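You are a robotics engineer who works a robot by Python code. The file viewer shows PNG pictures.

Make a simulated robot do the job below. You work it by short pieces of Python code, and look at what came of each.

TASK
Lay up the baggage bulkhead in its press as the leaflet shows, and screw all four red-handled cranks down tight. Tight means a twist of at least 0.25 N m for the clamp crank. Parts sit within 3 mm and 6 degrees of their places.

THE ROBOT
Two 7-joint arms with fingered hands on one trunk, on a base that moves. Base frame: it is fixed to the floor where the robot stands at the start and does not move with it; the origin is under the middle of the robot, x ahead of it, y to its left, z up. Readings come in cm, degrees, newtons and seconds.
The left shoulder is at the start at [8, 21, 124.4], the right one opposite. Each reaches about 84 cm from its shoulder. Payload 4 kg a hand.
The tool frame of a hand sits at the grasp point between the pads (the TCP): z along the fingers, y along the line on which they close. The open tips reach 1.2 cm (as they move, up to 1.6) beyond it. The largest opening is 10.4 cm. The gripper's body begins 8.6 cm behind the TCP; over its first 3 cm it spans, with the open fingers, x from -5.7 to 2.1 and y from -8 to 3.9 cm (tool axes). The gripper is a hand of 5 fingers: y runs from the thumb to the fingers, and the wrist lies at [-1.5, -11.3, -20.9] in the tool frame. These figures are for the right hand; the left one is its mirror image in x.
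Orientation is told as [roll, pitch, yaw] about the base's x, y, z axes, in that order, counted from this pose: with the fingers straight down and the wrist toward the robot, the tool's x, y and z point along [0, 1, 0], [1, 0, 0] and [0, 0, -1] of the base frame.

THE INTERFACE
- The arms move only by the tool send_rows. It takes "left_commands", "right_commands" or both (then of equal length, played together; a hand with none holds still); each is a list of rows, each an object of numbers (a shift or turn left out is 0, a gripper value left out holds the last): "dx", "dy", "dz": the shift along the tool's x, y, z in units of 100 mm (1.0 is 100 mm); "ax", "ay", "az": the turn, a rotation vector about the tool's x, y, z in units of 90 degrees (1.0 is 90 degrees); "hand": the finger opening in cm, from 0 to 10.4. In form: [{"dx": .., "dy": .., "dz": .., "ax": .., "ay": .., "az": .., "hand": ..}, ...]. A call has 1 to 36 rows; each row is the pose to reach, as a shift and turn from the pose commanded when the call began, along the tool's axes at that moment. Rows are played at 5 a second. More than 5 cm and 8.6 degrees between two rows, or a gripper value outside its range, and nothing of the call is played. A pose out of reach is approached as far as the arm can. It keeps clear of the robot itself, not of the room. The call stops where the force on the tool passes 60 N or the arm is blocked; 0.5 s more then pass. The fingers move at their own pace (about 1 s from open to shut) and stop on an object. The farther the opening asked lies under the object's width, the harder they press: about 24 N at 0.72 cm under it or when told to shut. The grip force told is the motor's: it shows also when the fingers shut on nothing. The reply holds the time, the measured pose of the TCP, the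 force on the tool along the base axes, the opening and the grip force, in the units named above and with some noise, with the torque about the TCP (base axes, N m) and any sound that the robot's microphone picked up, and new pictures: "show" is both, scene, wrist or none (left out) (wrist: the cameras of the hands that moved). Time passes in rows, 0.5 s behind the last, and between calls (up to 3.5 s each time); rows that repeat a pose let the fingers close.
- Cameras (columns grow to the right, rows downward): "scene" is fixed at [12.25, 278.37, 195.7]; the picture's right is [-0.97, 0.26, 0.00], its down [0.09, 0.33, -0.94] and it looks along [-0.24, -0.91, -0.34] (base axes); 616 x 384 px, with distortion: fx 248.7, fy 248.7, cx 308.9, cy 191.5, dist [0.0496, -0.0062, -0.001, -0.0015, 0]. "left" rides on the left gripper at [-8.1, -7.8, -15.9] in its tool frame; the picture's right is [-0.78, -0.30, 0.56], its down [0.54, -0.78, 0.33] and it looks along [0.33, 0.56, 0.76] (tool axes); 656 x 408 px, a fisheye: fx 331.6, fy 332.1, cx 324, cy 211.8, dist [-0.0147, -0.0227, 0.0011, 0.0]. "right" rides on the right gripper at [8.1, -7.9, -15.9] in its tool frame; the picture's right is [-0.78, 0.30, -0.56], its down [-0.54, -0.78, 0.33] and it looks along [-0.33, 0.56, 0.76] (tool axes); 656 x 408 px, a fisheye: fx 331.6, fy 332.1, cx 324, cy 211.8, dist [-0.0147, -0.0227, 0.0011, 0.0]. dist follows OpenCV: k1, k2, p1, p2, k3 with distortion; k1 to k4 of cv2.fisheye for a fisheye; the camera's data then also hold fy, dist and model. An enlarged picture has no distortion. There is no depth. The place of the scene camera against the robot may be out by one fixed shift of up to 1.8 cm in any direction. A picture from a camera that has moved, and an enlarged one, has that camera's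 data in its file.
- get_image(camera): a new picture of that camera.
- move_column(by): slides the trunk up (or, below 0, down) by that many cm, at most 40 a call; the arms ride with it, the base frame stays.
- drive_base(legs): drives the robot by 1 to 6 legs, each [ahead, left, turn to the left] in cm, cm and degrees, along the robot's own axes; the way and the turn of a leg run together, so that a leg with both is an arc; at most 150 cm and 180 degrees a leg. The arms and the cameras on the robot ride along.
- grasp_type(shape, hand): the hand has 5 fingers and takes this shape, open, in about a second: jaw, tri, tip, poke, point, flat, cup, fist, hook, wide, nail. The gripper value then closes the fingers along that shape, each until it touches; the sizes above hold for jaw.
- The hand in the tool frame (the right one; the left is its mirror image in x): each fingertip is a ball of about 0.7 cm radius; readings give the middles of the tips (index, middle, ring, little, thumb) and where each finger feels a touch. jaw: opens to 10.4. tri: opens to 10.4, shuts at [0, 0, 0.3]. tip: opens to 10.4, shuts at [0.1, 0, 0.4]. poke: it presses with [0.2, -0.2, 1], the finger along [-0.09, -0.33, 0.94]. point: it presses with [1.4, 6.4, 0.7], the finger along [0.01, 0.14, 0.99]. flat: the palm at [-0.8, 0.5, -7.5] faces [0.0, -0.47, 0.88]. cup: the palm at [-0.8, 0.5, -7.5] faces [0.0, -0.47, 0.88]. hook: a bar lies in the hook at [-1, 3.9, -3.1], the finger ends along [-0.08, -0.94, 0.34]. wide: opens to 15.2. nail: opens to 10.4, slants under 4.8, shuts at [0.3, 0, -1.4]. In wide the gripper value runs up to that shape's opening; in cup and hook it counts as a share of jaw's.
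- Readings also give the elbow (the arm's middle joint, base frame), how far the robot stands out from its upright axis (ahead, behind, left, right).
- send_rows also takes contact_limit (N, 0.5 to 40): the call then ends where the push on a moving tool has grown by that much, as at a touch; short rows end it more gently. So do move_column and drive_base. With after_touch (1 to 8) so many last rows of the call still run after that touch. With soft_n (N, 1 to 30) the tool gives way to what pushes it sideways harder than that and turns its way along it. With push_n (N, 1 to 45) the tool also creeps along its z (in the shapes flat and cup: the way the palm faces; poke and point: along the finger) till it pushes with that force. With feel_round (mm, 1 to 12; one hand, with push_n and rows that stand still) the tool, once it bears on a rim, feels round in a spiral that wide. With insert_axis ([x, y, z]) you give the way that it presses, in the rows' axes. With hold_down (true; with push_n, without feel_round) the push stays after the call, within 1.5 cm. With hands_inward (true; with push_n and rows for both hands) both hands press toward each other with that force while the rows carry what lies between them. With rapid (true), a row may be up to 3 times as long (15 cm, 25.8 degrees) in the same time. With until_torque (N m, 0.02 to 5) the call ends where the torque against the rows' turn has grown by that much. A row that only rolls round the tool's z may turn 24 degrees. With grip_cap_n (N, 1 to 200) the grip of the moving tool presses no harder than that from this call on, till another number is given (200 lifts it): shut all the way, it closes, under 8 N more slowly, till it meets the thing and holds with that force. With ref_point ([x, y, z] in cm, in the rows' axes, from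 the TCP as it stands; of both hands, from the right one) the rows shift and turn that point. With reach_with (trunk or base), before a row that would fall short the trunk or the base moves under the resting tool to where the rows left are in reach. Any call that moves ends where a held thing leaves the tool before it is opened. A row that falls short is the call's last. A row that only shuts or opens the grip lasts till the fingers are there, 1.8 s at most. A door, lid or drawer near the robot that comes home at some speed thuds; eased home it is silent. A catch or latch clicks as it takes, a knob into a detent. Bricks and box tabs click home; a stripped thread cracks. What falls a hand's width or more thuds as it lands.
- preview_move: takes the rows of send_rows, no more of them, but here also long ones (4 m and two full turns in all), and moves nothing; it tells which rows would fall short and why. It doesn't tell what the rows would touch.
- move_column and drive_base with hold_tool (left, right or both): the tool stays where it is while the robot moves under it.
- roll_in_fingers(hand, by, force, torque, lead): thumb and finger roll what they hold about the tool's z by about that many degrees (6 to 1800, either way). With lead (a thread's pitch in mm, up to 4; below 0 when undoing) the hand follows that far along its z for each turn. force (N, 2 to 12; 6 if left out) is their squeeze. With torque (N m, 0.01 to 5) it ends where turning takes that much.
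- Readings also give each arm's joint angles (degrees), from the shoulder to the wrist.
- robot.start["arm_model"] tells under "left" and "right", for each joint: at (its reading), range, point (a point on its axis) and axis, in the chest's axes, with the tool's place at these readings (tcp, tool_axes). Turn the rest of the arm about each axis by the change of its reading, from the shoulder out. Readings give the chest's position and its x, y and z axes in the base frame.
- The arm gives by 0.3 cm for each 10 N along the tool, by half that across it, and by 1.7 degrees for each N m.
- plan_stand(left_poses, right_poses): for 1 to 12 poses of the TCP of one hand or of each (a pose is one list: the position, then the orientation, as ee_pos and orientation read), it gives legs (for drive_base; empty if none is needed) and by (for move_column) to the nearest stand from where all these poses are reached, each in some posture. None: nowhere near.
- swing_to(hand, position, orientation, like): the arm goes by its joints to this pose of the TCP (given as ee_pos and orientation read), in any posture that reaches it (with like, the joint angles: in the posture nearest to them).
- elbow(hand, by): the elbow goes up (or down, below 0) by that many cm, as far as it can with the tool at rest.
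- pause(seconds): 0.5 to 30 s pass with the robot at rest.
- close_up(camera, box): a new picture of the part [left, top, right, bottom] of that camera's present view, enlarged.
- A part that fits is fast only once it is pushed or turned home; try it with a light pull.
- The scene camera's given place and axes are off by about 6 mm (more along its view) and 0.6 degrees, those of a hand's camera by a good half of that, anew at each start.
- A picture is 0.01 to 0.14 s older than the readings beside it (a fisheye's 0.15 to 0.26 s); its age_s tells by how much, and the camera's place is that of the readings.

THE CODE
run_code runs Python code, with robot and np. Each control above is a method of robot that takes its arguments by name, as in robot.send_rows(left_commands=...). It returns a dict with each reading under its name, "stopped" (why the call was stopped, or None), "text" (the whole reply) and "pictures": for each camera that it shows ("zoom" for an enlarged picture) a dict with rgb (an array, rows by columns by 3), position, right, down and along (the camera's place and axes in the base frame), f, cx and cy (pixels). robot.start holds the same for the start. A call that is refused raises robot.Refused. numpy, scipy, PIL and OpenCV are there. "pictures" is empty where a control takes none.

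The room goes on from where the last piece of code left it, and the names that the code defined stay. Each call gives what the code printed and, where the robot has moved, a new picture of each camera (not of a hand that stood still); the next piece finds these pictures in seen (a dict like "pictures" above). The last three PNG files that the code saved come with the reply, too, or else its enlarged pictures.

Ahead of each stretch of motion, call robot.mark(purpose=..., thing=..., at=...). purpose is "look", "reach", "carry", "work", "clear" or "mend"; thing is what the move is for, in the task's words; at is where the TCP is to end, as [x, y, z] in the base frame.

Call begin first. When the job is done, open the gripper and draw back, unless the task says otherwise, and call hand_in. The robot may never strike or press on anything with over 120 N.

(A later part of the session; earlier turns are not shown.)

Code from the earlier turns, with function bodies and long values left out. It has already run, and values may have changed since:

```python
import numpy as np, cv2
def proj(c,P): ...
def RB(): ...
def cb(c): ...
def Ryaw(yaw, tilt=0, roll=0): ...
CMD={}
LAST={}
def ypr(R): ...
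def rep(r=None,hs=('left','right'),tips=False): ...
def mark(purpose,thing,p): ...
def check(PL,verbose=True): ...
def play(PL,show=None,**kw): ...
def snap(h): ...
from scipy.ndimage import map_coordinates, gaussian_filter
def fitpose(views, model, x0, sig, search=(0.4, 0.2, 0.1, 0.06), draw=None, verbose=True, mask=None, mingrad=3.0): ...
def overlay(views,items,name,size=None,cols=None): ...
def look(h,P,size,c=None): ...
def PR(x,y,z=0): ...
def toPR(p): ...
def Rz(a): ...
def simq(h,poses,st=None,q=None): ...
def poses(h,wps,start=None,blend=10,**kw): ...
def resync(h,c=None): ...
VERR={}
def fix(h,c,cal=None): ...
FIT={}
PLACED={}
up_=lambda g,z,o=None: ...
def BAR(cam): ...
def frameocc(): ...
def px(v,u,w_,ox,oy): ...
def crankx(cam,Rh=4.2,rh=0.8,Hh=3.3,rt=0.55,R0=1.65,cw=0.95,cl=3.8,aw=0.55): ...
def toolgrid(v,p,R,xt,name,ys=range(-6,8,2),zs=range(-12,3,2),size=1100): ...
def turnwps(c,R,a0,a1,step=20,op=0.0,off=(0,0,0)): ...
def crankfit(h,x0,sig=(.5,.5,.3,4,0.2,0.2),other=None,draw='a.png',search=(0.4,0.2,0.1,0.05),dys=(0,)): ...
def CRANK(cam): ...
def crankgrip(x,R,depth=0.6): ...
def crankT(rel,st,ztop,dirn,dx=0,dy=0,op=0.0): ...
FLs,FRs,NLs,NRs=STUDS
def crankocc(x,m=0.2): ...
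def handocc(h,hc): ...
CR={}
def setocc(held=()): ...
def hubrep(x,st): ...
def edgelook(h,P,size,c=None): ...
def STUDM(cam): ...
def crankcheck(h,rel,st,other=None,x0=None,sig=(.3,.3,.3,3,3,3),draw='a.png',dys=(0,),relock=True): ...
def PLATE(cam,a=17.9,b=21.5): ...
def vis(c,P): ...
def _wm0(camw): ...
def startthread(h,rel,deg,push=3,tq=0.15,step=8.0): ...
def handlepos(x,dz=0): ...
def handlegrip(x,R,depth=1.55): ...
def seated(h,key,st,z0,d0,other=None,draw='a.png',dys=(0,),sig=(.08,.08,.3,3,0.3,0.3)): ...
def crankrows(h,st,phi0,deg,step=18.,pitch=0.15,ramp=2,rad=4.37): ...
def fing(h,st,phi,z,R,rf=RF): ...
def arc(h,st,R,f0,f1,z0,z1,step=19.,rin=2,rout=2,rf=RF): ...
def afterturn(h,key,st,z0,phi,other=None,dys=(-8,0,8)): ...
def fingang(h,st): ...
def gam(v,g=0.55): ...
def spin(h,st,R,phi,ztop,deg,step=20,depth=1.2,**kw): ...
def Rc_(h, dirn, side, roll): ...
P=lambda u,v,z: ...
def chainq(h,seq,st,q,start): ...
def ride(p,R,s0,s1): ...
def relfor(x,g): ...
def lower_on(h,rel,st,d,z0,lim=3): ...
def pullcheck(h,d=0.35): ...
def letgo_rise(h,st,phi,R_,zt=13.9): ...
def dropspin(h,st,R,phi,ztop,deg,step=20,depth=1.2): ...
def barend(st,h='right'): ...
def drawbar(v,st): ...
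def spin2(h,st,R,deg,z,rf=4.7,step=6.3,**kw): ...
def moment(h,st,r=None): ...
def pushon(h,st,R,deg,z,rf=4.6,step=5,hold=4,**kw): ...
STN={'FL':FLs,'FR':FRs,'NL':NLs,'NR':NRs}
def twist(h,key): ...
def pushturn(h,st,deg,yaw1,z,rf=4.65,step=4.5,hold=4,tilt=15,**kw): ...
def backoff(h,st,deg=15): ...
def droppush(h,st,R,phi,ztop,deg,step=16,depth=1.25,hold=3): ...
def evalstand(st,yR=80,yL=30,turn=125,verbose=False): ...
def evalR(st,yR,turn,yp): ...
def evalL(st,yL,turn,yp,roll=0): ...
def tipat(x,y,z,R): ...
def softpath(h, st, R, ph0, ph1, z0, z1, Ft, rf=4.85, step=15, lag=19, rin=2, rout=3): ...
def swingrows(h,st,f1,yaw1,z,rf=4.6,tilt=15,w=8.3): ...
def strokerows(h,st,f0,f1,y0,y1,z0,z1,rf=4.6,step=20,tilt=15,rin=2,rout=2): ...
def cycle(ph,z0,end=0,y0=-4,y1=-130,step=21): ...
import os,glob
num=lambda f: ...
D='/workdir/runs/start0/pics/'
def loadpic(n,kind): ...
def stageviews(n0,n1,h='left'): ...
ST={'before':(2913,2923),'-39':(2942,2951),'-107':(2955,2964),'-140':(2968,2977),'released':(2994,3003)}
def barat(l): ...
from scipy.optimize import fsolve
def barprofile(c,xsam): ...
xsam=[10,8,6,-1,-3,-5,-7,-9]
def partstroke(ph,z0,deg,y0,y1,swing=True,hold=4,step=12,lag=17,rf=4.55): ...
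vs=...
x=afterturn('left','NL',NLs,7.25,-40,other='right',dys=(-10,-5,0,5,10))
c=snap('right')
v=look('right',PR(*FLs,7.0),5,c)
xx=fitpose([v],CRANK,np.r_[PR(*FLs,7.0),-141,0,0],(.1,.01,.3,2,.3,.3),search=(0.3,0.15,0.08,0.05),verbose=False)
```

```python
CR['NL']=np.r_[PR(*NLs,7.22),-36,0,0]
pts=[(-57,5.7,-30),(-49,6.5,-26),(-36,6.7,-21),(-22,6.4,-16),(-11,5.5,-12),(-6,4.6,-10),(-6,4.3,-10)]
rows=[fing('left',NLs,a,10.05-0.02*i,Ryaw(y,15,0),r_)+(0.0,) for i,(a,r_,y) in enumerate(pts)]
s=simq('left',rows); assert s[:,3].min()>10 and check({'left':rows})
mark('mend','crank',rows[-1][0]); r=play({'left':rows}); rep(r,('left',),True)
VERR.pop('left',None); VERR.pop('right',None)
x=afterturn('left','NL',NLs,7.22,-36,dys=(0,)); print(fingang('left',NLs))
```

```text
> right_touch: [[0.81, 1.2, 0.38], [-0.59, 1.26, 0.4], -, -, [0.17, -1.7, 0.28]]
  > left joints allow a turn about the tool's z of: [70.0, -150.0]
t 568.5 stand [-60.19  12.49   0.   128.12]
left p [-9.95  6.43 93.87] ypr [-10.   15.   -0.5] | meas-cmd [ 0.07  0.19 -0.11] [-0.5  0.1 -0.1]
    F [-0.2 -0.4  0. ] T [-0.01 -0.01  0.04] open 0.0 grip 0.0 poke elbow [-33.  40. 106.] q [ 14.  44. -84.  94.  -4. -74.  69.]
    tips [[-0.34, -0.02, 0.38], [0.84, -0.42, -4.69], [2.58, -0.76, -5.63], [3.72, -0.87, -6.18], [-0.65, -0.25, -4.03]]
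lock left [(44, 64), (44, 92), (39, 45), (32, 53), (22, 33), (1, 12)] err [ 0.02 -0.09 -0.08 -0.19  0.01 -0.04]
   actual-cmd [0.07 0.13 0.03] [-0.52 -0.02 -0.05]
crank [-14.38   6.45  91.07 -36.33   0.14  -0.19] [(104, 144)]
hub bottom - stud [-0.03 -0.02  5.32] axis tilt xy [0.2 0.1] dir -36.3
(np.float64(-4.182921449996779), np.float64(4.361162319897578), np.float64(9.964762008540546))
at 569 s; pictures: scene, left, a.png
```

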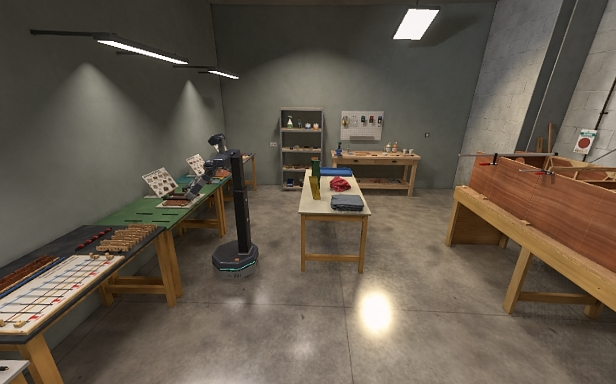

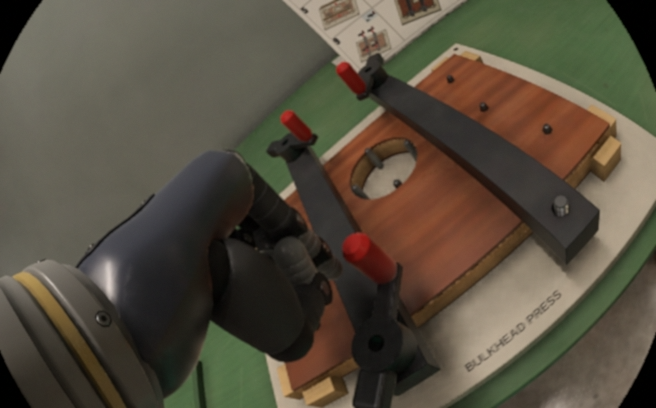

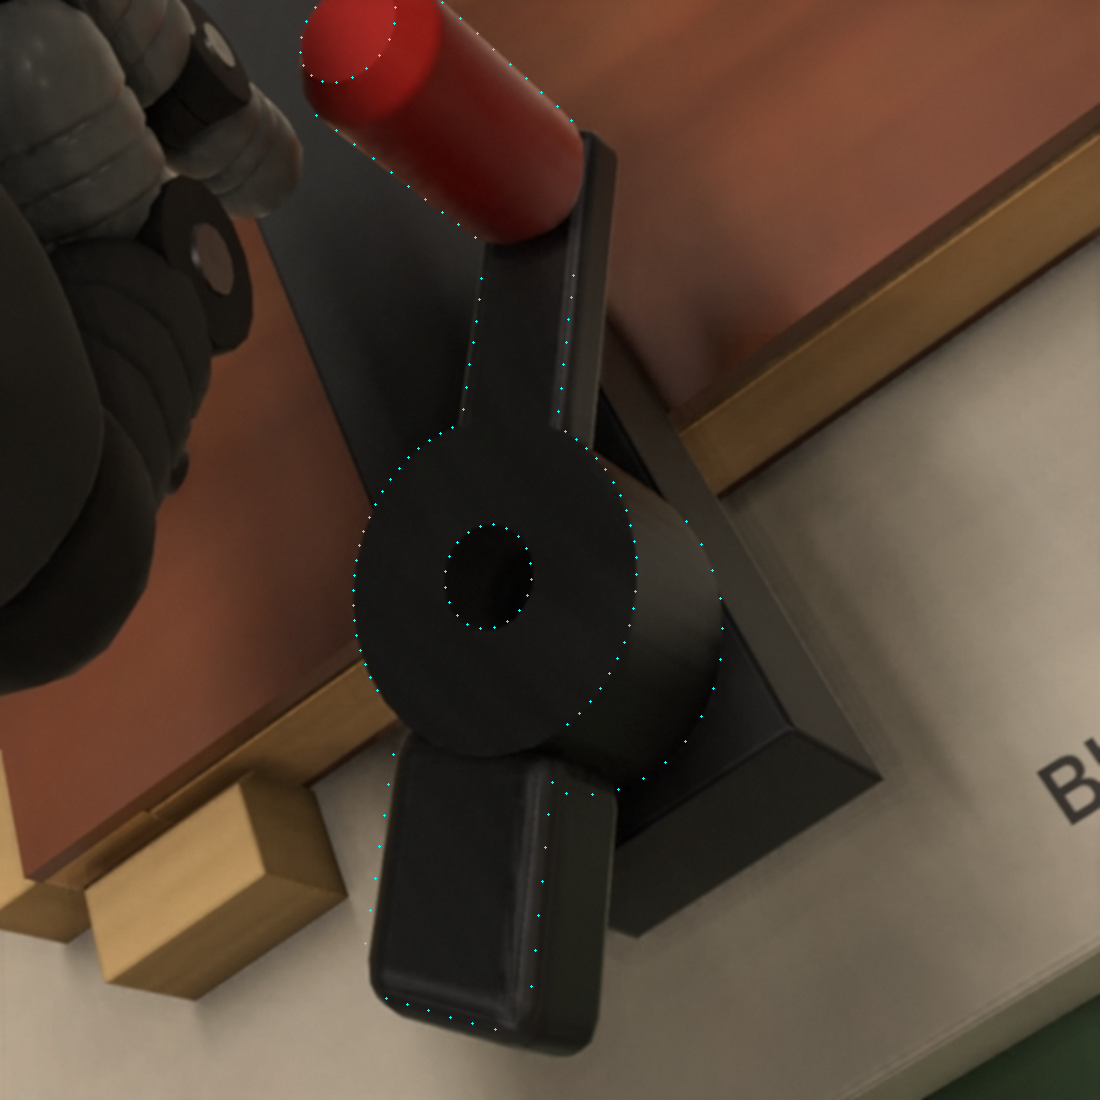

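```python
x=partstroke(-36.3,7.25,55,-10,-33,swing=False,step=8,lag=15,rf=4.3)
```

```text
0 11 41.0 0.0 107.0 [-32.  42. 108.  52.   0.  17.  47. -90.  95.   8. -58.  54.]
  > left_mean force: [4.01, -2.24, 0.32]
  > left_touch: [[-0.48, -0.15, -0.79], -, -, -, -]
  > right_mean force: [0.2, 0.01, -1.66]
  > right_touch: [[0.84, 1.21, 0.39], [-0.63, 1.2, 0.35], -, -, [0.23, -1.71, 0.35]]
  > left joints allow a turn about the tool's z of: [40.0, -170.0]
t 571.9 stand [-60.19  12.49   0.   128.04]
left p [-13.03   2.38  93.77] ypr [-32.8  14.8   0.4] | meas-cmd [ 0.16 -0.08 -0.21] [ 0.4 -0.   0.3]
    F [ 3.9 -1.4  0.6] T [-0.01  0.04  0.02] open 0.0 grip 0.1 poke elbow [-32.  42. 108.] q [ 18.  47. -90.  96.   8. -59.  54.]
    tips [[-0.19, -0.08, 0.26], [0.84, -0.42, -4.69], [2.58, -0.76, -5.63], [3.72, -0.87, -6.18], [-0.65, -0.25, -4.03]]
lock left [(55, 83), (49, 95), (16, 36), (13, 19), (9, 9), (10, 12)] err [ 0.06 -0.01  0.07 -0.18 -0.09 -0.14]
   actual-cmd [ 0.08 -0.21 -0.07] [0.46 0.01 0.15]
crank [-14.28   6.51  90.94 -93.52   0.46   0.21] [(63, 152), (75, 152)]
hub bottom - stud [0.08 0.06 5.18] axis tilt xy [-0.2 -0.4] dir -93.5
(np.float64(-75.87994685218294), np.float64(4.520080147413825), np.float64(9.852262988492726))
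F bench [ 4.49 -0.95  0.32] handle -93.5 twist 0.193 (at handle centre 0.199 )
at 572 s; pictures: scene, left, a.png
```

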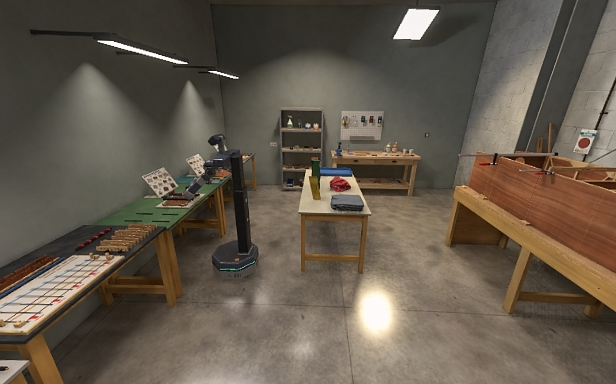

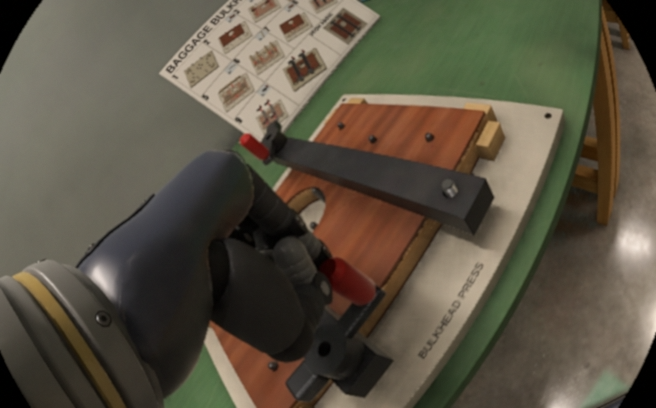

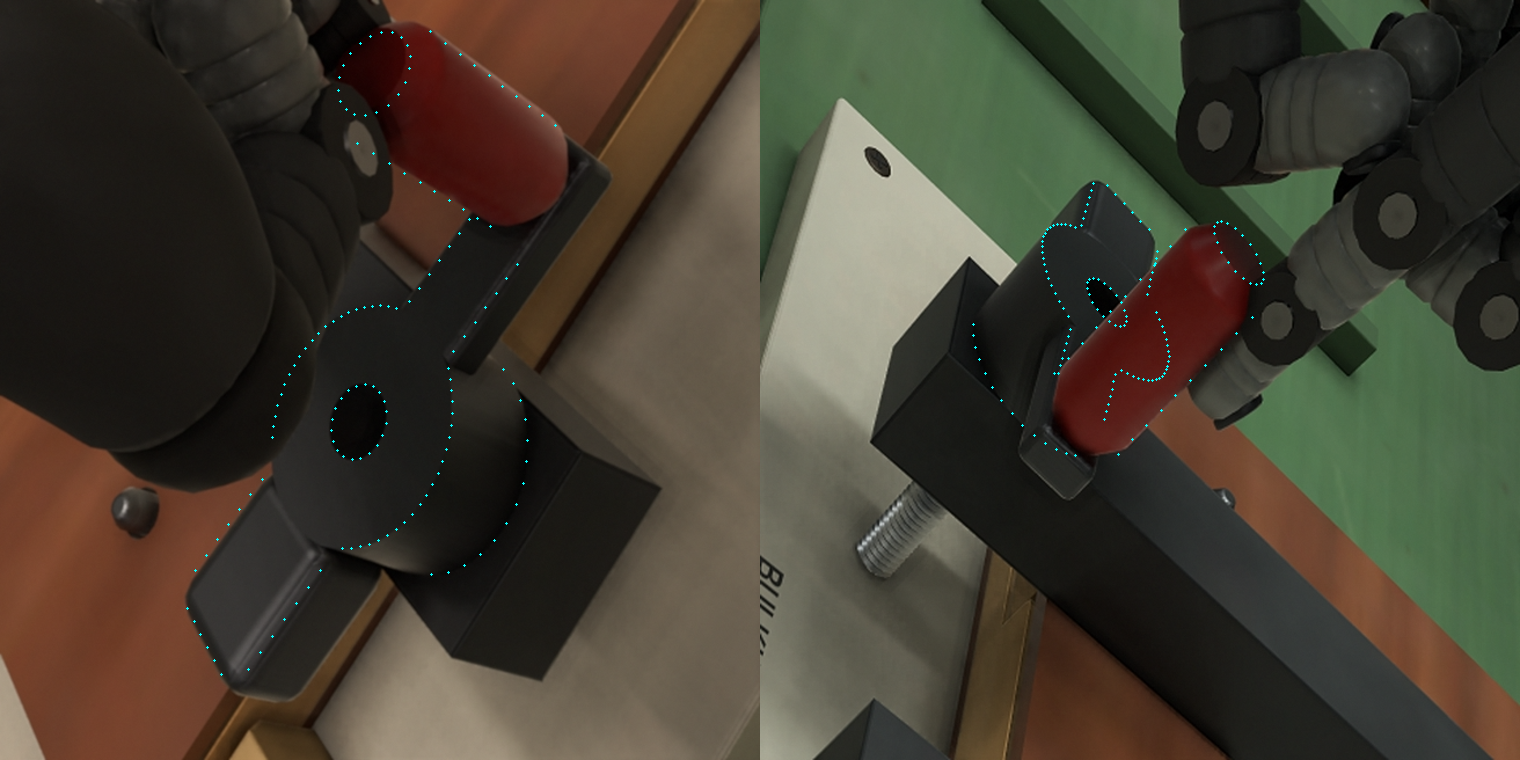

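```python
x=partstroke(-93.5,7.22,200,-33,-122,swing=False,step=14,lag=17,rf=4.3)
```

```text
0 16 0.0 0.0 108.0 [ -22.   36.  131.    0.    0.    3.   92. -147.   51.   13.   68.   57.]
Traceback (most recent call last):
  File "code302", line 2, in <module>
    x=partstroke(-93.5,7.22,200,-33,-122,swing=False,step=14,lag=17,rf=4.3)
  File "code298", line 8, in partstroke
    s=simq('left',rows); print(len(r1),len(r2),s[:,3].min().round(),s[:,4].max().round(2),s[:,2].min().round(),s[-1].round()); assert len(rows)<=36 and s[:,3].min()>10 and check({'left':rows})
                                                                                                                                      ^^^^^^^^^^^^^^^^^^^^^^^^^^^^^^^^^^^^^^^^^^^^^^^^^^^^^^^^^^
AssertionError
at 572 s; pictures: none, as the robot has not moved
```

```python
f0=fingang('left',NLs)[0]
for y1,tl in ((-122,15),(-122,10),(-105,15),(-105,11),(-135,11)):
    r2=strokerows('left',NLs,f0,-93.5-200+17,-33,y1,9.92,9.85,rf=4.3,step=14,rout=3,tilt=tl); s=simq('left',r2); print(y1,tl,check({'left':r2},verbose=False),s[:,3].min().round(),s[:,10].round(),s[:,2].round()[::3])
print([k for k in LAST if 'allow' in k], LAST["left joints allow a turn about the tool's z of"])
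```

```text
-122 15 True 0.0 [-56. -51. -46. -40. -33. -25. -14.  15.  23.  28.  36.  43.  51.  60.  66.  68.] [108. 112. 123. 136. 134. 131.]
-122 10 True 39.0 [-59. -55. -51. -46. -42. -36. -32. -30. -34. -41. -48. -55. -62. -69. -74. -76.] [109. 112. 118. 118. 117. 118.]
-105 15 True 0.0 [-56. -53. -49. -44. -39. -34. -27. -17.   3.  20.  24.  30.  36.  43.  48.  50.] [108. 110. 117. 136. 135. 133.]
-105 11 True 37.0 [-59. -56. -53. -49. -45. -40. -35. -30. -25. -27. -33. -41. -47. -54. -58. -60.] [109. 111. 115. 121. 118. 118.]
-135 11 True 28.0 [-58. -53. -48. -42. -36. -30. -26. -32. -40. -49. -57. -65. -72. -80. -85. -87.] [109. 113. 120. 117. 118. 119.]
["left joints allow a turn about the tool's z of", "right joints allow a turn about the tool's z of"] [40.0, -170.0]
at 572 s; pictures: scene
```

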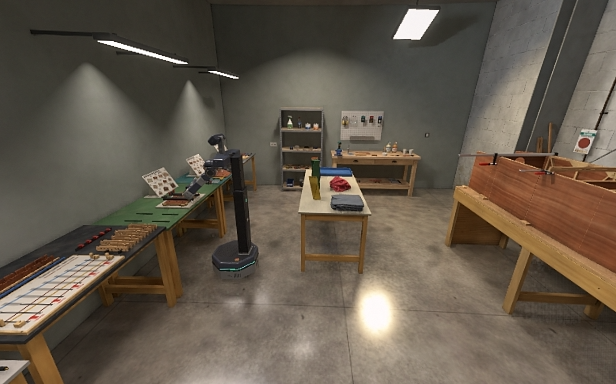

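```python
def stroke(h,key,ph,z0,deg,y1,hold=4,step=12,lag=17,rf=4.3,tilt=11,other=None,**kw):
    st_=STN[key]; f0,r0,zc=fingang(h,st_); f0=ph+((f0-ph+180)%360-180); y0,t0,_=ypr(CMD[h][1]); y0=y1+((y0-y1+180)%360-180); f1=ph-deg+lag; n=1
    def prof(N):
        k=np.arange(N)+1.; return np.minimum(1,np.minimum(k/2,(N+1-k)/3))
    while prof(n).sum()*step<abs(f1-f0) or prof(n).sum()*7.8<abs(y1-y0): n+=1
    s=np.cumsum(prof(n)); s/=s[-1]; rows=[]
    for i,t in enumerate(s):
        w=min(1,(i+1)/4); rows.append(fing(h,st_,f0+(f1-f0)*t,zc+(z0+2.7-0.15*deg/360*t-zc)*w,Ryaw(y0+(y1-y0)*t,t0+(tilt-t0)*w,0),r0+(rf-r0)*w)+(0.0,))
    rows+=[rows[-1]]*hold
    s=simq(h,rows); print(len(rows),s[:,3].min().round(),s[:,4].max().round(2),s[:,2].min().round(),s[-1].round()); assert len(rows)<=36 and s[:,3].min()>8 and check({h:rows})
    mark('work','crank',rows[-1][0]); r=play({h:rows},**kw); rep(r,(h,),True)
    VERR.pop('left',None); VERR.pop('right',None); resync(h)
    fa=fingang(h,st_); x=afterturn(h,key,st_,z0-0.15*deg/360,fa[0]-17,other=other); print(np.round(fingang(h,st_),2)); twist(h,key); return x
x=stroke('left','NL',-93.5,7.22,200,-122,step=14,other='right')
```

```text
20 36.0 0.0 108.0 [-26.  43. 118.  39.   0.  16.  70. -91.  54. 124. -76. -94.]
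  > left_mean force: [-8.85, -0.53, 0.27]
  > left_touch: [[0.1, -0.29, 0.2], -, -, -, -]
  > right_mean force: [-0.02, -0.07, -1.56]
  > right_touch: [[0.81, 1.44, 0.44], [-0.73, 1.29, 0.4], -, -, [0.12, -1.71, 0.32]]
  > left joints allow a turn about the tool's z of: [90.0, -60.0]
t 576.5 stand [-60.19  12.5    0.   128.36]
left p [-14.37  10.53  93.77] ypr [-122.3   11.4   -0.3] | meas-cmd [-0.67 -0.06 -0.11] [-0.2  0.5 -0.4]
    F [-8.6 -1.4 -0.2] T [0.   0.03 0.07] open 0.0 grip 0.1 poke elbow [-26.  43. 118.] q [ 17.  70. -92.  56. 124. -76. -94.]
    tips [[-0.33, -0.24, 0.19], [0.84, -0.42, -4.69], [2.58, -0.76, -5.63], [3.72, -0.87, -6.18], [-0.57, -0.38, -4.12]]
left cam-cmd [-0.6  -0.14 -0.18] [-0.16  0.51 -0.41] cam-meas [ 0.06 -0.08 -0.06]
lock left [(39, 39), (31, 33), (14, 18), (11, 12), (14, 14)] err [-0.14 -0.12  0.13  0.09 -0.24  0.02]
   actual-cmd [-0.19 -0.04  0.06] [-0.03 -0.21  0.06]
crank [-14.28   6.52  90.91  76.16   0.29   0.15] [(20, 152), (110, 152)]
hub bottom - stud [0.06 0.04 5.16] axis tilt xy [0.2 0.2] dir 76.2
[94.27  4.1   9.72]
F bench [-8.3  -3.12  0.27] handle 76.2 twist 0.364 (at handle centre 0.319 )
at 577 s; pictures: scene, left, a.png
```

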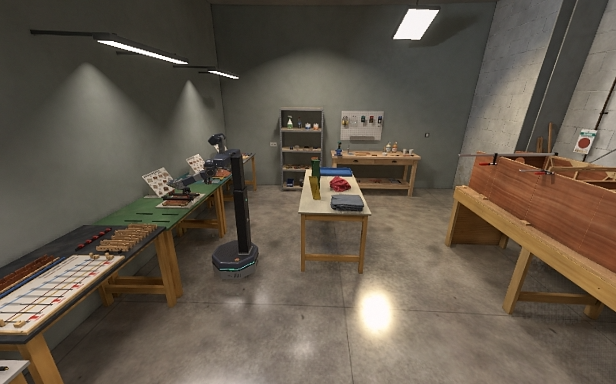

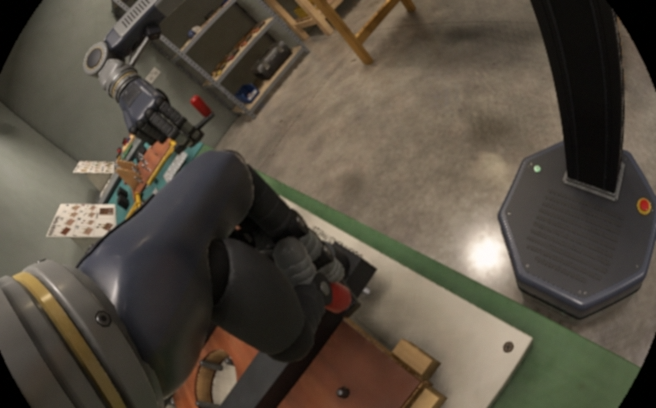

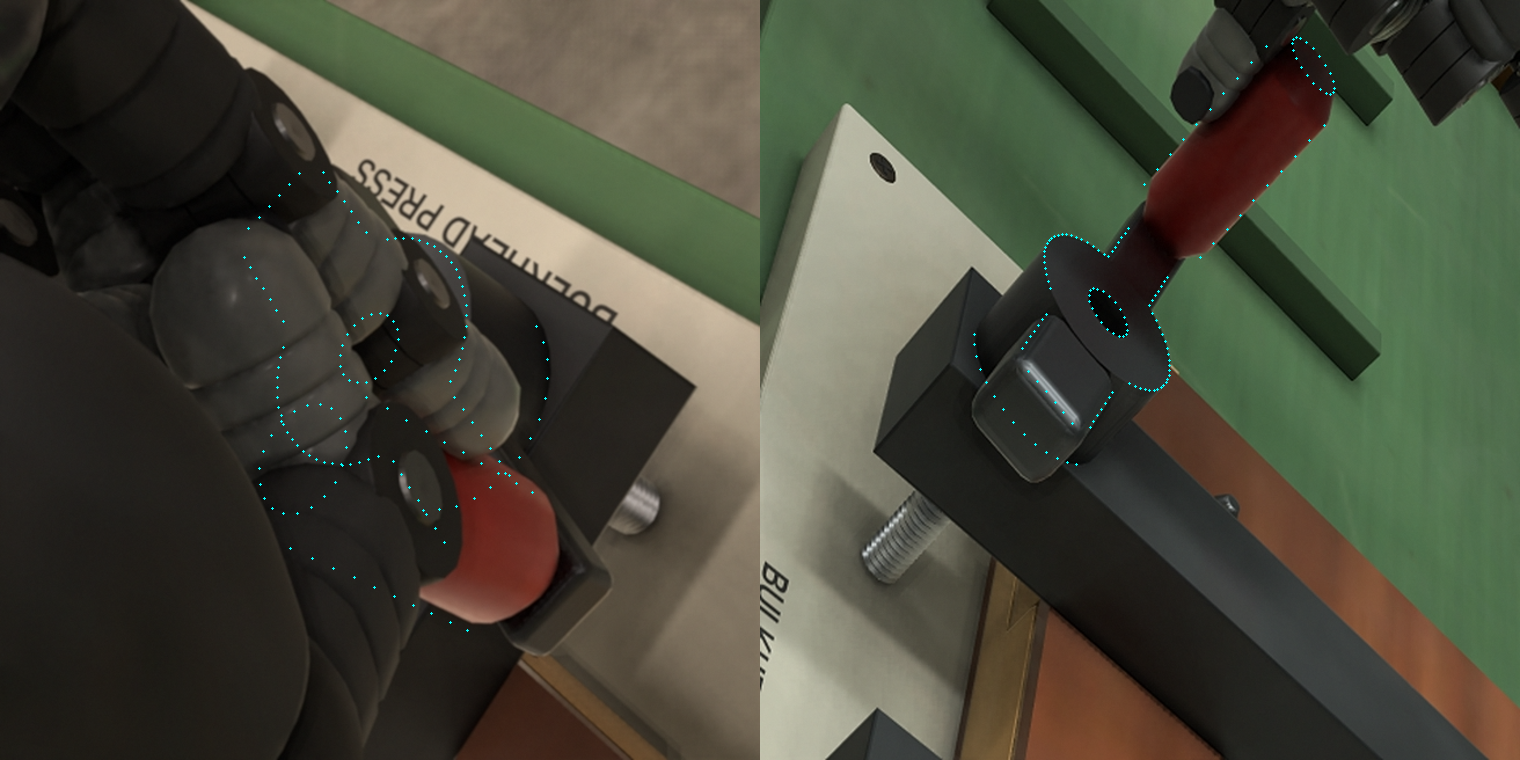

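```python
x=stroke('left','NL',76.2,7.15,50,-134,step=7,lag=16,rf=4.4,other='right')
```

```text
13 25.0 0.0 118.0 [ -24.   35.  119.   25.    0.   -0.   73.  -89.   29.  127.  -90. -110.]
  > left_mean force: [4.31, 9.23, 1.2]
  > left_touch: [[-0.21, 0.37, -0.55], -, -, -, -]
  > right_mean force: [-0.02, -0.19, -1.18]
  > right_touch: [[0.79, 1.34, 0.4], [-0.69, 1.14, 0.31], -, -, [0.01, -1.67, 0.33]]
  > left joints allow a turn about the tool's z of: [20.0, -80.0]
t 579.7 stand [-60.19  12.5    0.   128.4 ]
left p [-10.16  10.2   93.95] ypr [-133.5   10.7    0.1] | meas-cmd [0.8  0.96 0.07] [ 0.1 -0.3  0.5]
    F [ 2.7 10.9  1.3] T [-0.04  0.03 -0.03] open 0.0 grip 0.0 poke elbow [-24.  36. 120.] q [   2.   73.  -88.   30.  125.  -91. -110.]
    tips [[-0.26, -0.52, 0.15], [0.84, -0.42, -4.69], [2.58, -0.76, -5.63], [3.72, -0.87, -6.18], [-0.58, -0.46, -4.03]]
left cam-cmd [ 0.79  0.92 -0.07] [ 0.27 -0.39  0.51] cam-meas [-0.01 -0.04 -0.14]
lock left [(57, 57), (31, 33), (12, 13), (17, 18), (10, 10)] err [-0.02 -0.07  0.14 -0.06 -0.3   0.06]
   actual-cmd [-0.23 -0.14  0.15] [-0.09 -0.12 -0.05]
crank [-14.41   6.38  90.81  38.69  -0.02  -0.12] [(97, 152), (79, 152)]
hub bottom - stud [-0.06 -0.09  5.06] axis tilt xy [-0.1  0.1] dir 38.7
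[44.3   5.34  9.91]
F bench [ 1.39 10.09  1.2 ] handle 38.7 twist 0.241 (at handle centre 0.306 )
at 580 s; pictures: scene, left, a.png
```

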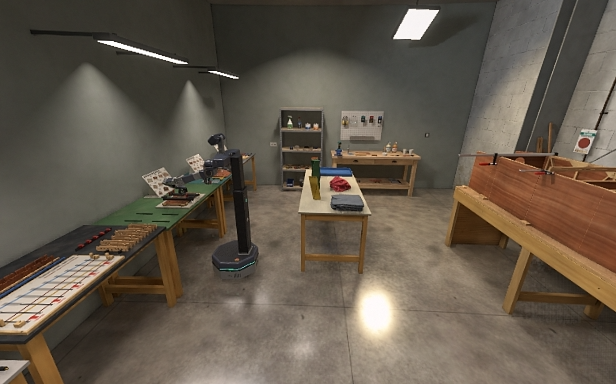

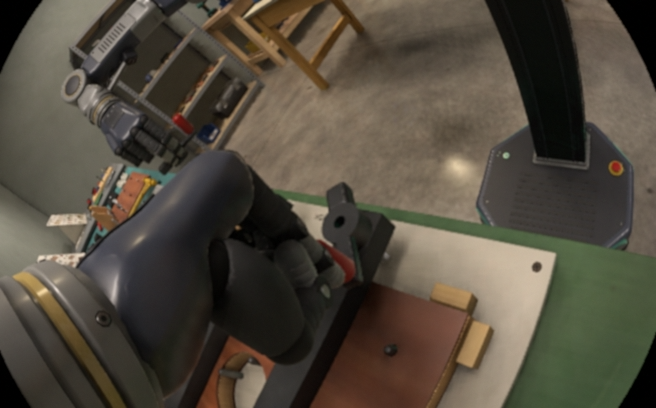

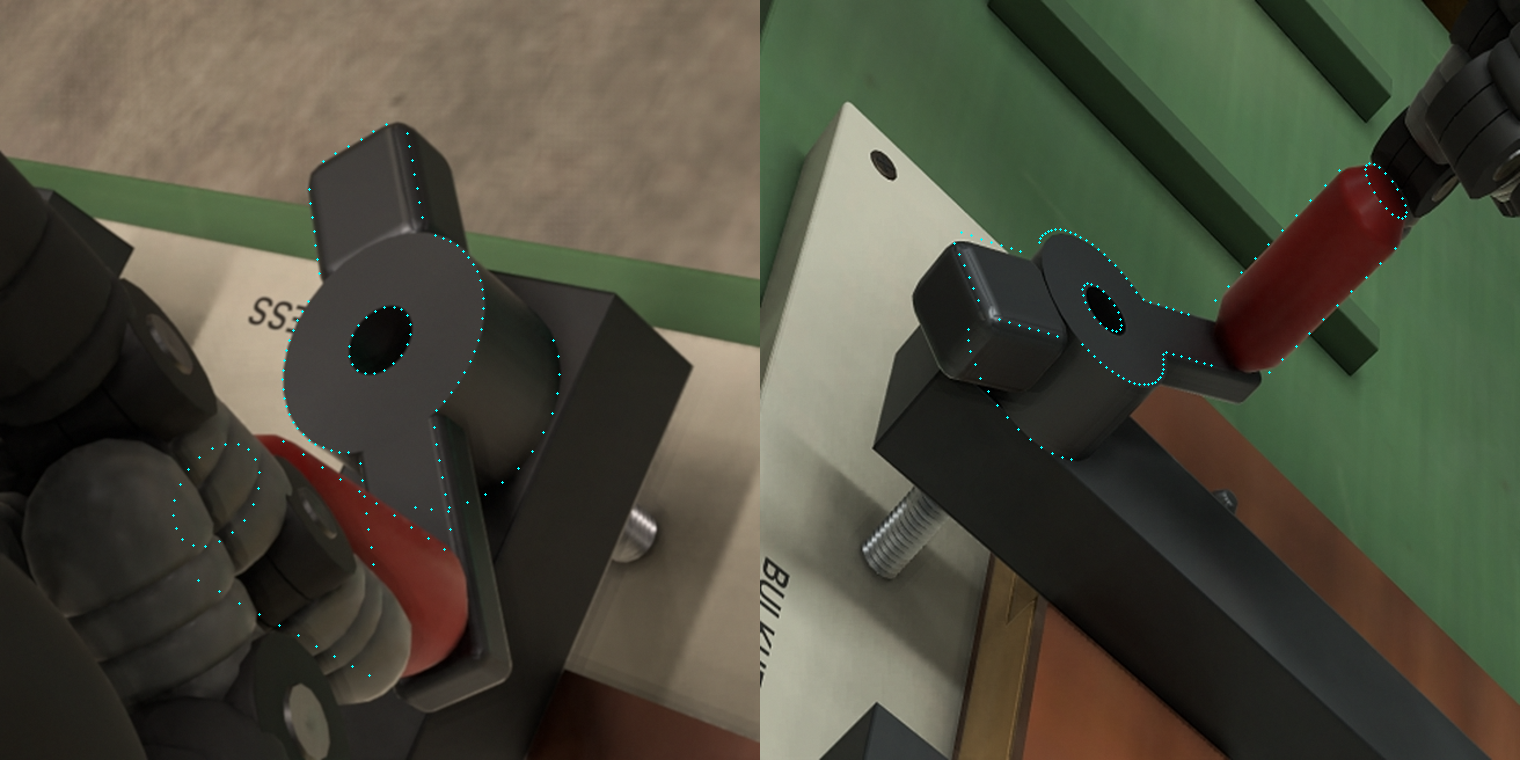

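```python
def twist2(h,key,pact):
    F=RB().T@np.array(LAST[h+'_mean force']); Tz=LAST[h+'_wrist_torque'][2]; d=pact-PR(*STN[key],0)
    M=(d[0]*F[1]-d[1]*F[0])/100+Tz; print('twist by wrench',round(M,3),'F',F.round(1)); return M
twist2('left','NL',CMD['left'][0])
ACT=CMD['left']; CMD['left']=(np.array([-10.2,9.45,93.85]),Ryaw(-134,11,0)); print(fingang('left',NLs))
for y0 in (40,30,20):
  for tl in (15,20):
    r1=swingrows('left',NLs,38.7+30,y0,9.85,rf=4.4,tilt=tl); s=simq('left',r1); r2=strokerows('left',NLs,68.7,-45,y0,-15,9.85,9.8,rf=4.4,step=10,tilt=tl); s2=simq('left',r2,q=np.radians(s[-1,5:]))
    print(y0,tl,len(r1),s[:,3].min().round(),s2[:,3].min().round(),s[:,2].min().round(),s[-1].round())
```

```text
twist by wrench 0.319 F [ 1.4 10.1  1.2]
(np.float64(38.1948086175813), np.float64(5.118100189870478), np.float64(9.80180508083636))
40 15 22 1.0 2.0 105.0 [ -32.   30.  106.    1.    0.  -14.   43.  -64.   76.  -12. -114.  101.]
40 20 22 1.0 3.0 102.0 [ -34.   29.  105.    1.    0.  -18.   40.  -59.   74.  -23. -114.   99.]
30 15 21 6.0 8.0 105.0 [ -33.   33.  105.    6.    0.   -7.   41.  -70.   83.  -14. -109.   94.]
30 20 21 7.0 9.0 102.0 [ -35.   32.  104.    7.    0.  -11.   36.  -64.   82.  -25. -108.   92.]
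20 15 20 13.0 15.0 105.0 [ -34.   36.  105.   13.    0.    0.   39.  -75.   90.  -15. -102.   87.]
20 20 20 15.0 17.0 102.0 [ -37.   35.  103.   15.    0.   -3.   32.  -69.   89.  -27. -100.   84.]
at 580 s; pictures: none, as the robot has not moved
```

```python
Rn=CMD['left'][1]
pre=[fing('left',NLs,48,9.85,Rn,5.2)+(0.0,),fing('left',NLs,60,9.85,Rz(4)@Rn,5.0)+(0.0,)]
old=CMD['left']; CMD['left']=pre[-1][:2]; r1=swingrows('left',NLs,38.7+31,18,9.85,rf=4.45,tilt=15); CMD['left']=old
rows=pre+r1; s=simq('left',rows); print(len(rows),s[:,3].min().round()); assert s[:,3].min()>8 and check({'left':rows})
mark('mend','crank',rows[-1][0]); r=play({'left':rows}); rep(r,('left',),True)
VERR.pop('left',None); VERR.pop('right',None); resync('left')
x=afterturn('left','NL',NLs,7.13,38.7,other='right',dys=(0,)); print(np.round(fingang('left',NLs),2))
```

```text
21 15.0
  > right_touch: [[0.76, 1.27, 0.4], [-0.53, 1.22, 0.42], -, -, [0.26, -1.63, 0.3]]
  > left joints allow a turn about the tool's z of: [260.0, -30.0]
t 584.7 stand [-60.19  12.49   0.   128.16]
left p [-13.06  10.95  94.  ] ypr [18.4 15.1 -0.1] | meas-cmd [-0.21  0.09  0.1 ] [-0.1 -0.1  0.4]
    F [ 0.1  0.3 -0.5] T [ 0.01  0.   -0.01] open 0.0 grip 0.2 poke elbow [-34.  36. 104.] q [   3.   38.  -76.   93.  -16. -101.   85.]
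    tips [[-0.2, -0.13, 0.25], [0.84, -0.42, -4.69], [2.58, -0.76, -5.63], [3.72, -0.87, -6.18], [-0.55, -0.38, -4.08]]
left cam-cmd [-0.17 -0.    0.08] [-0.13 -0.09  0.36] cam-meas [ 0.05 -0.09 -0.02]
lock left [(56, 95), (51, 86), (37, 53), (24, 24), (5, 19), (3, 13)] err [ 0.01 -0.14  0.13 -0.05  0.04  0.03]
   actual-cmd [-0.03  0.11  0.03] [ 0.19  0.02 -0.01]
crank [-14.25   6.55  90.76  40.19  -0.08   0.33] [(70, 152), (107, 152)]
hub bottom - stud [0.1  0.09 5.01] axis tilt xy [ 0.2 -0.3] dir 40.2
[72.44  4.49  9.96]
at 585 s; pictures: scene, left, a.png
```

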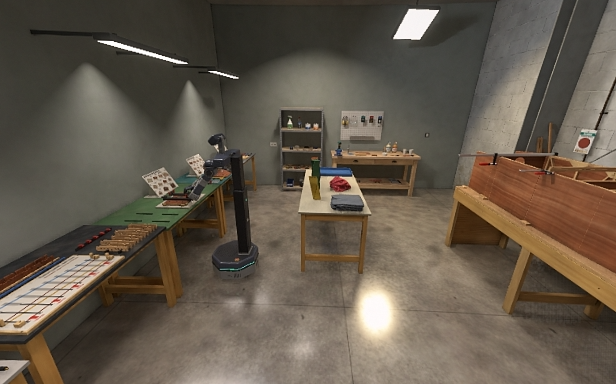

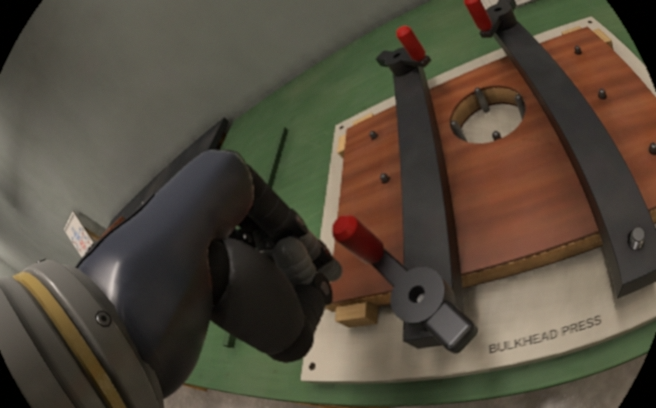

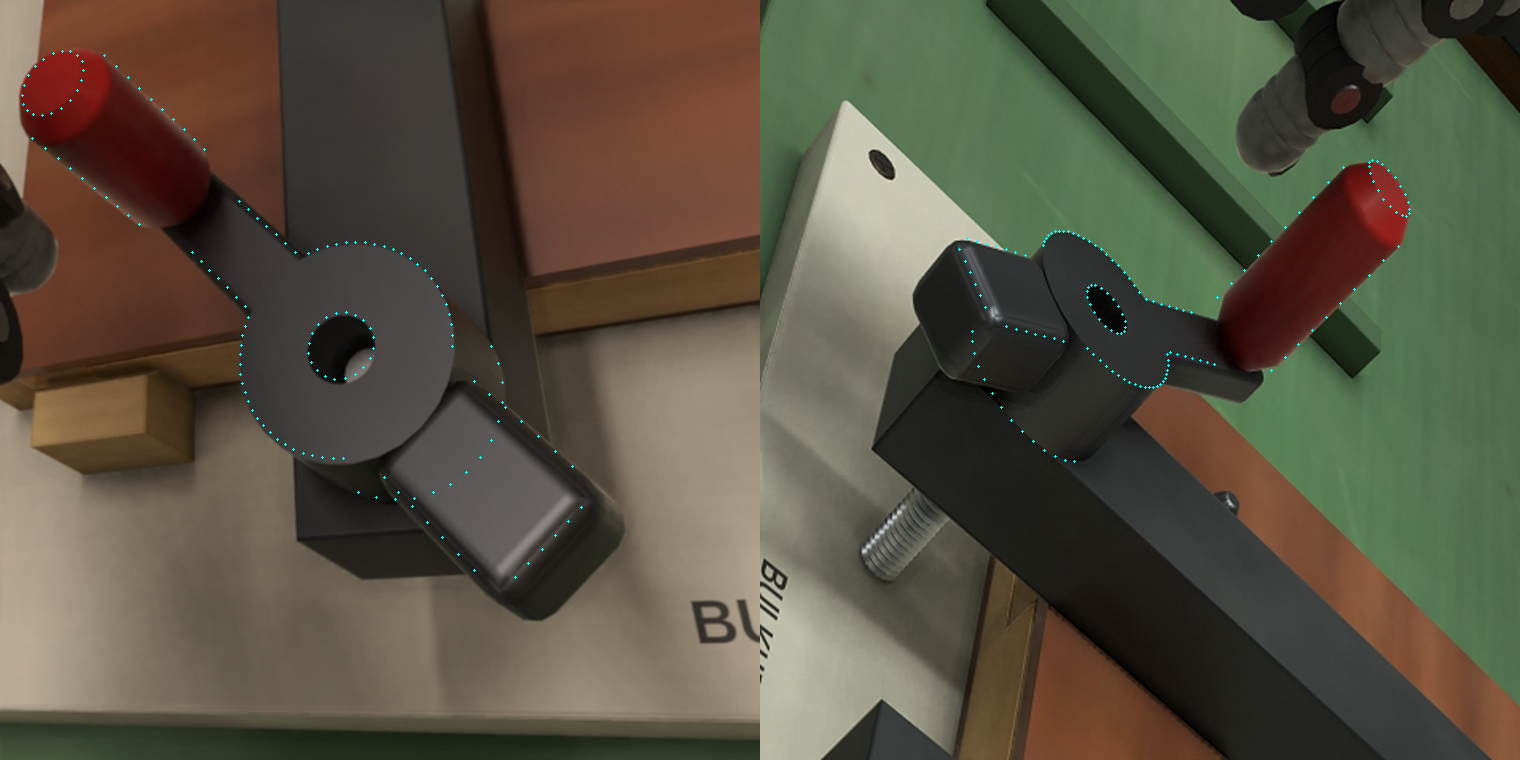

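```python
def measure(h,key,z0,other=None,lag=16):
    st_=STN[key]; nom=CMD[h]; VERR.pop('left',None); VERR.pop('right',None); resync(h)
    fa=fingang(h,st_); x=afterturn(h,key,st_,z0,fa[0]-lag,other=other); act=CMD[h]; print('finger actual',np.round(fingang(h,st_),2))
    twist(h,key); M=twist2(h,key,act[0]); F=RB().T@np.array(LAST[h+'_mean force'])
    CMD[h]=(act[0]-np.array([0.062,0.062,0.03])*F,nom[1] if np.linalg.norm(F)>1 else act[1]); print('cmd drift',(CMD[h][0]-nom[0]).round(2)); return x
def stroke(h,key,ph,z0,deg,y1,hold=4,step=12,lag=14,rf=4.35,tilt=12,other=None,**kw):
    st_=STN[key]; f0,r0,zc=fingang(h,st_); f0=ph+((f0-ph+180)%360-180); y0,t0,_=ypr(CMD[h][1]); y0=y1+((y0-y1+180)%360-180); f1=ph-deg+lag; n=1
    def prof(N):
        k=np.arange(N)+1.; return np.minimum(1,np.minimum(k/2,(N+1-k)/3))
    while prof(n).sum()*step<abs(f1-f0) or prof(n).sum()*7.8<abs(y1-y0): n+=1
    s=np.cumsum(prof(n)); s/=s[-1]; rows=[]
    for i,t in enumerate(s):
        w=min(1,(i+1)/4); rows.append(fing(h,st_,f0+(f1-f0)*t,zc+(z0+2.7-0.15*deg/360*t-zc)*w,Ryaw(y0+(y1-y0)*t,t0+(tilt-t0)*w,0),r0+(rf-r0)*w)+(0.0,))
    rows+=[rows[-1]]*hold
    s=simq(h,rows); print(len(rows),s[:,3].min().round(),s[:,4].max().round(2),s[:,2].min().round(),s[-1].round()); assert len(rows)<=36 and s[:,3].min()>8 and check({h:rows})
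    mark('work','crank',rows[-1][0]); r=play({h:rows},**kw); rep(r,(h,),True)
    return measure(h,key,z0-0.15*deg/360,other)
x=stroke('left','NL',40,7.12,112,-12,step=9,rf=4.35,tilt=14)
```

```text
20 15.0 0.0 104.0 [-32.  37. 106.  38.   0.   4.  43. -79.  90.  -4. -77.  69.]
  > left_mean force: [0.05, -0.04, 0.36]
  > right_mean force: [-0.16, -0.21, -1.63]
  > right_touch: [[0.73, 1.3, 0.38], [-0.5, 1.18, 0.47], -, -, [0.16, -1.72, 0.3]]
  > left joints allow a turn about the tool's z of: [220.0, -140.0]
t 588.7 stand [-60.19  12.49   0.   128.15]
left p [-11.82   3.1   93.79] ypr [-11.9  14.2  -0.3] | meas-cmd [ 0.15  0.11 -0.03] [-0.3 -0.1  0. ]
    F [-0.1  0.1  1. ] T [-0.04 -0.02  0.01] open 0.0 grip 0.1 poke elbow [-33.  37. 106.] q [  6.  42. -80.  92.  -5. -76.  68.]
    tips [[-0.28, 0.08, 0.37], [0.84, -0.42, -4.69], [2.58, -0.76, -5.63], [3.72, -0.87, -6.18], [-0.55, -0.38, -4.08]]
left cam-cmd [0.08 0.04 0.02] [-0.3  -0.06  0.11] cam-meas [-0.08 -0.08  0.05]
lock left [(53, 75), (44, 90), (19, 27), (24, 37), (20, 38), (21, 23)] err [ 0.1  -0.04  0.11 -0.01  0.05 -0.04]
   actual-cmd [-0.03  0.03  0.03] [ 0.08 -0.08 -0.1 ]
crank [-14.38   6.48  90.93 -79.25  -0.38   0.15] [(61, 152)]
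hub bottom - stud [-0.03 -0.01  5.18] axis tilt xy [-0.2  0.4] dir -79.3
finger actual [-56.97   4.32   9.82]
F bench [ 0.06 -0.02  0.36] handle -79.3 twist 0.002 (at handle centre 0.002 )
twist by wrench 0.011 F [ 0.1 -0.   0.4]
cmd drift [0.05 0.07 0.04]
at 589 s; pictures: scene, left, a.png
```

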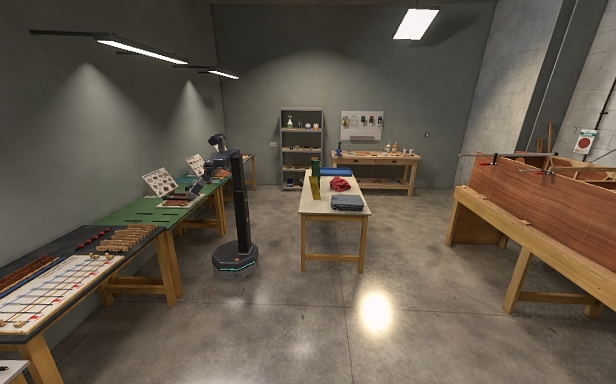

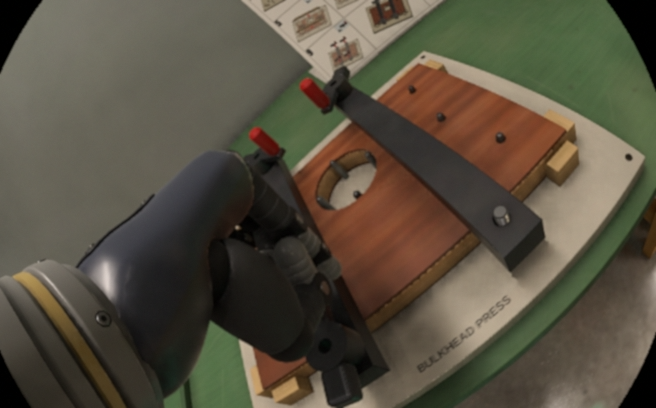

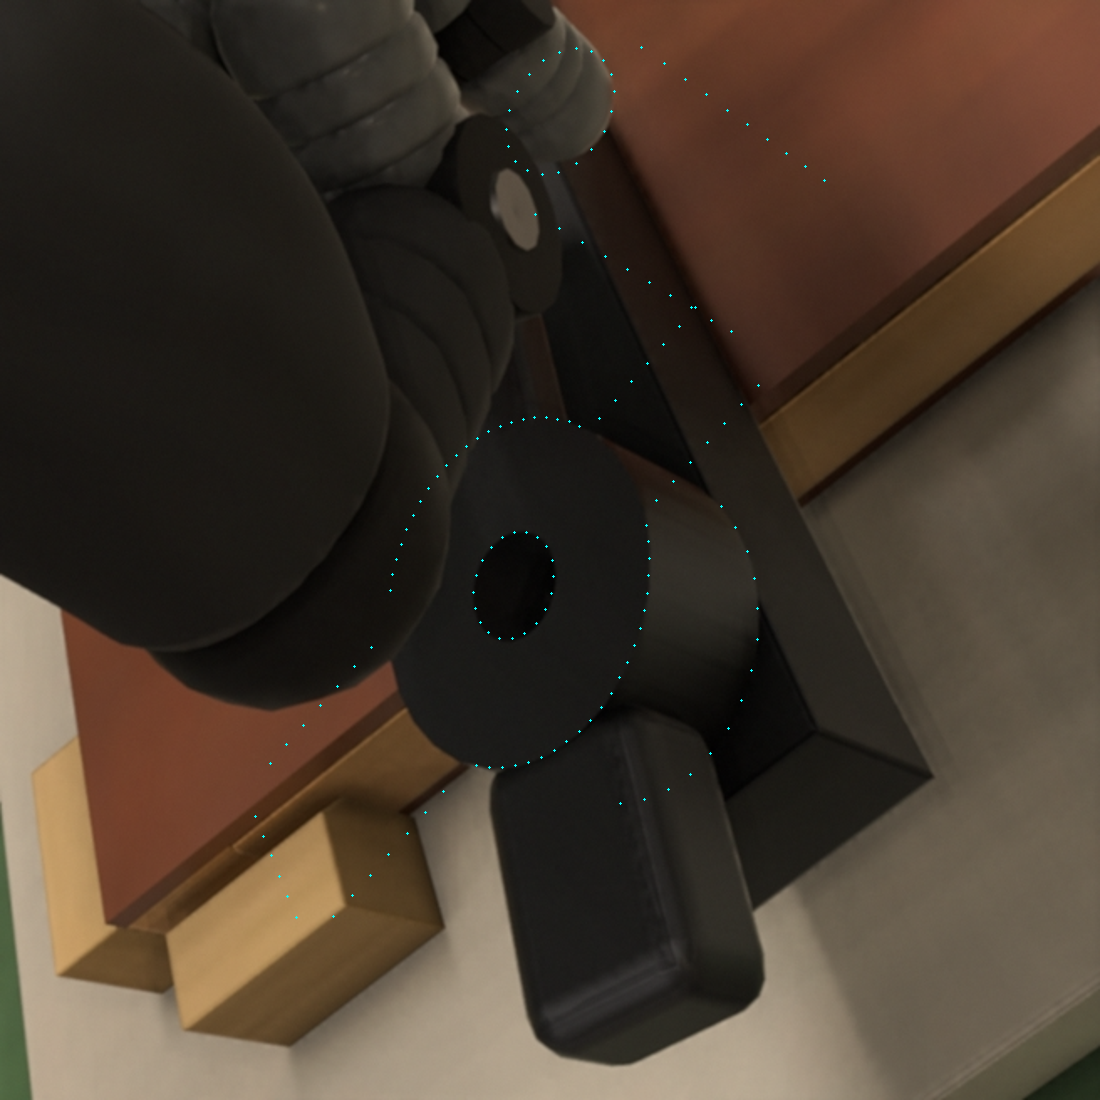

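```python
CR['NL'][3]=-15
x=afterturn('left','NL',NLs,7.14,-15,other='right',dys=(-10,-5,0,5,10)); phN=x[3]; CR['NL'][2]=83.75+7.14
def hgrip(st,ph,ztop,R,depth=1.35):
    a=np.radians(ph); return (PR(st[0],st[1],ztop+4-depth)+4.37*np.array([np.cos(a),np.sin(a),0])-R@np.array([0,-0.1,0.33]),R)
def hturn(st,g,a0,a1,step=7.5,op=0.0,rin=2,rout=3):
    c=PR(st[0],st[1],0); n=1
    def prof(N):
        k=np.arange(N)+1.; return np.minimum(1,np.minimum(k/rin,(N+1-k)/rout))
    while prof(n).sum()*step<abs(a1-a0): n+=1
    s=np.cumsum(prof(n)); s/=s[-1]
    return [(c+Rz(a)@(g[0]-c)+[0,0,0.15*a/360],Rz(a)@g[1],op) for a in a0+(a1-a0)*s]
pL,RL=CMD['left']
for y0,tl in ((10,5),(10,0),(18,8)):
    g=hgrip(NLs,phN,7.14,Ryaw(y0,tl,0)); ps=poses('left',[(pL+[0,0,4],RL,0),up_(g,4,3),up_(g,0,3)],start=CMD['left'],blend=2); s=simq('left',ps)
    s2=simq('left',hturn(NLs,g,0,-150),q=np.radians(s[-1,5:])); print(y0,tl,s[:,3].min().round(),s2[:,3].min().round(),s2[:,10].round()[::2],s2[:,2].min().round())
```

```text
lock left [(53, 75), (44, 90), (41, 51), (19, 27), (19, 38), (21, 23)] err [ 0.12 -0.02  0.08 -0.    0.07 -0.01]
   actual-cmd [ 0.02 -0.   -0.02] [-0.05 -0.01 -0.  ]
crank [-14.26   6.55  90.74  -8.4   -0.02   0.06] [(53, 152), (97, 152)]
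hub bottom - stud [0.09 0.08 4.99] axis tilt xy [-0.  -0.1] dir -8.4
10 5 20.0 25.0 [-90. -81. -71. -63. -56. -52. -53. -60. -68. -78. -86.] 107.0
10 0 19.0 24.0 [-91. -82. -75. -68. -63. -61. -62. -66. -73. -80. -87.] 108.0
18 8 15.0 20.0 [-95. -85. -75. -66. -57. -49. -46. -50. -59. -70. -79.] 107.0
at 589 s; pictures: a.png
```

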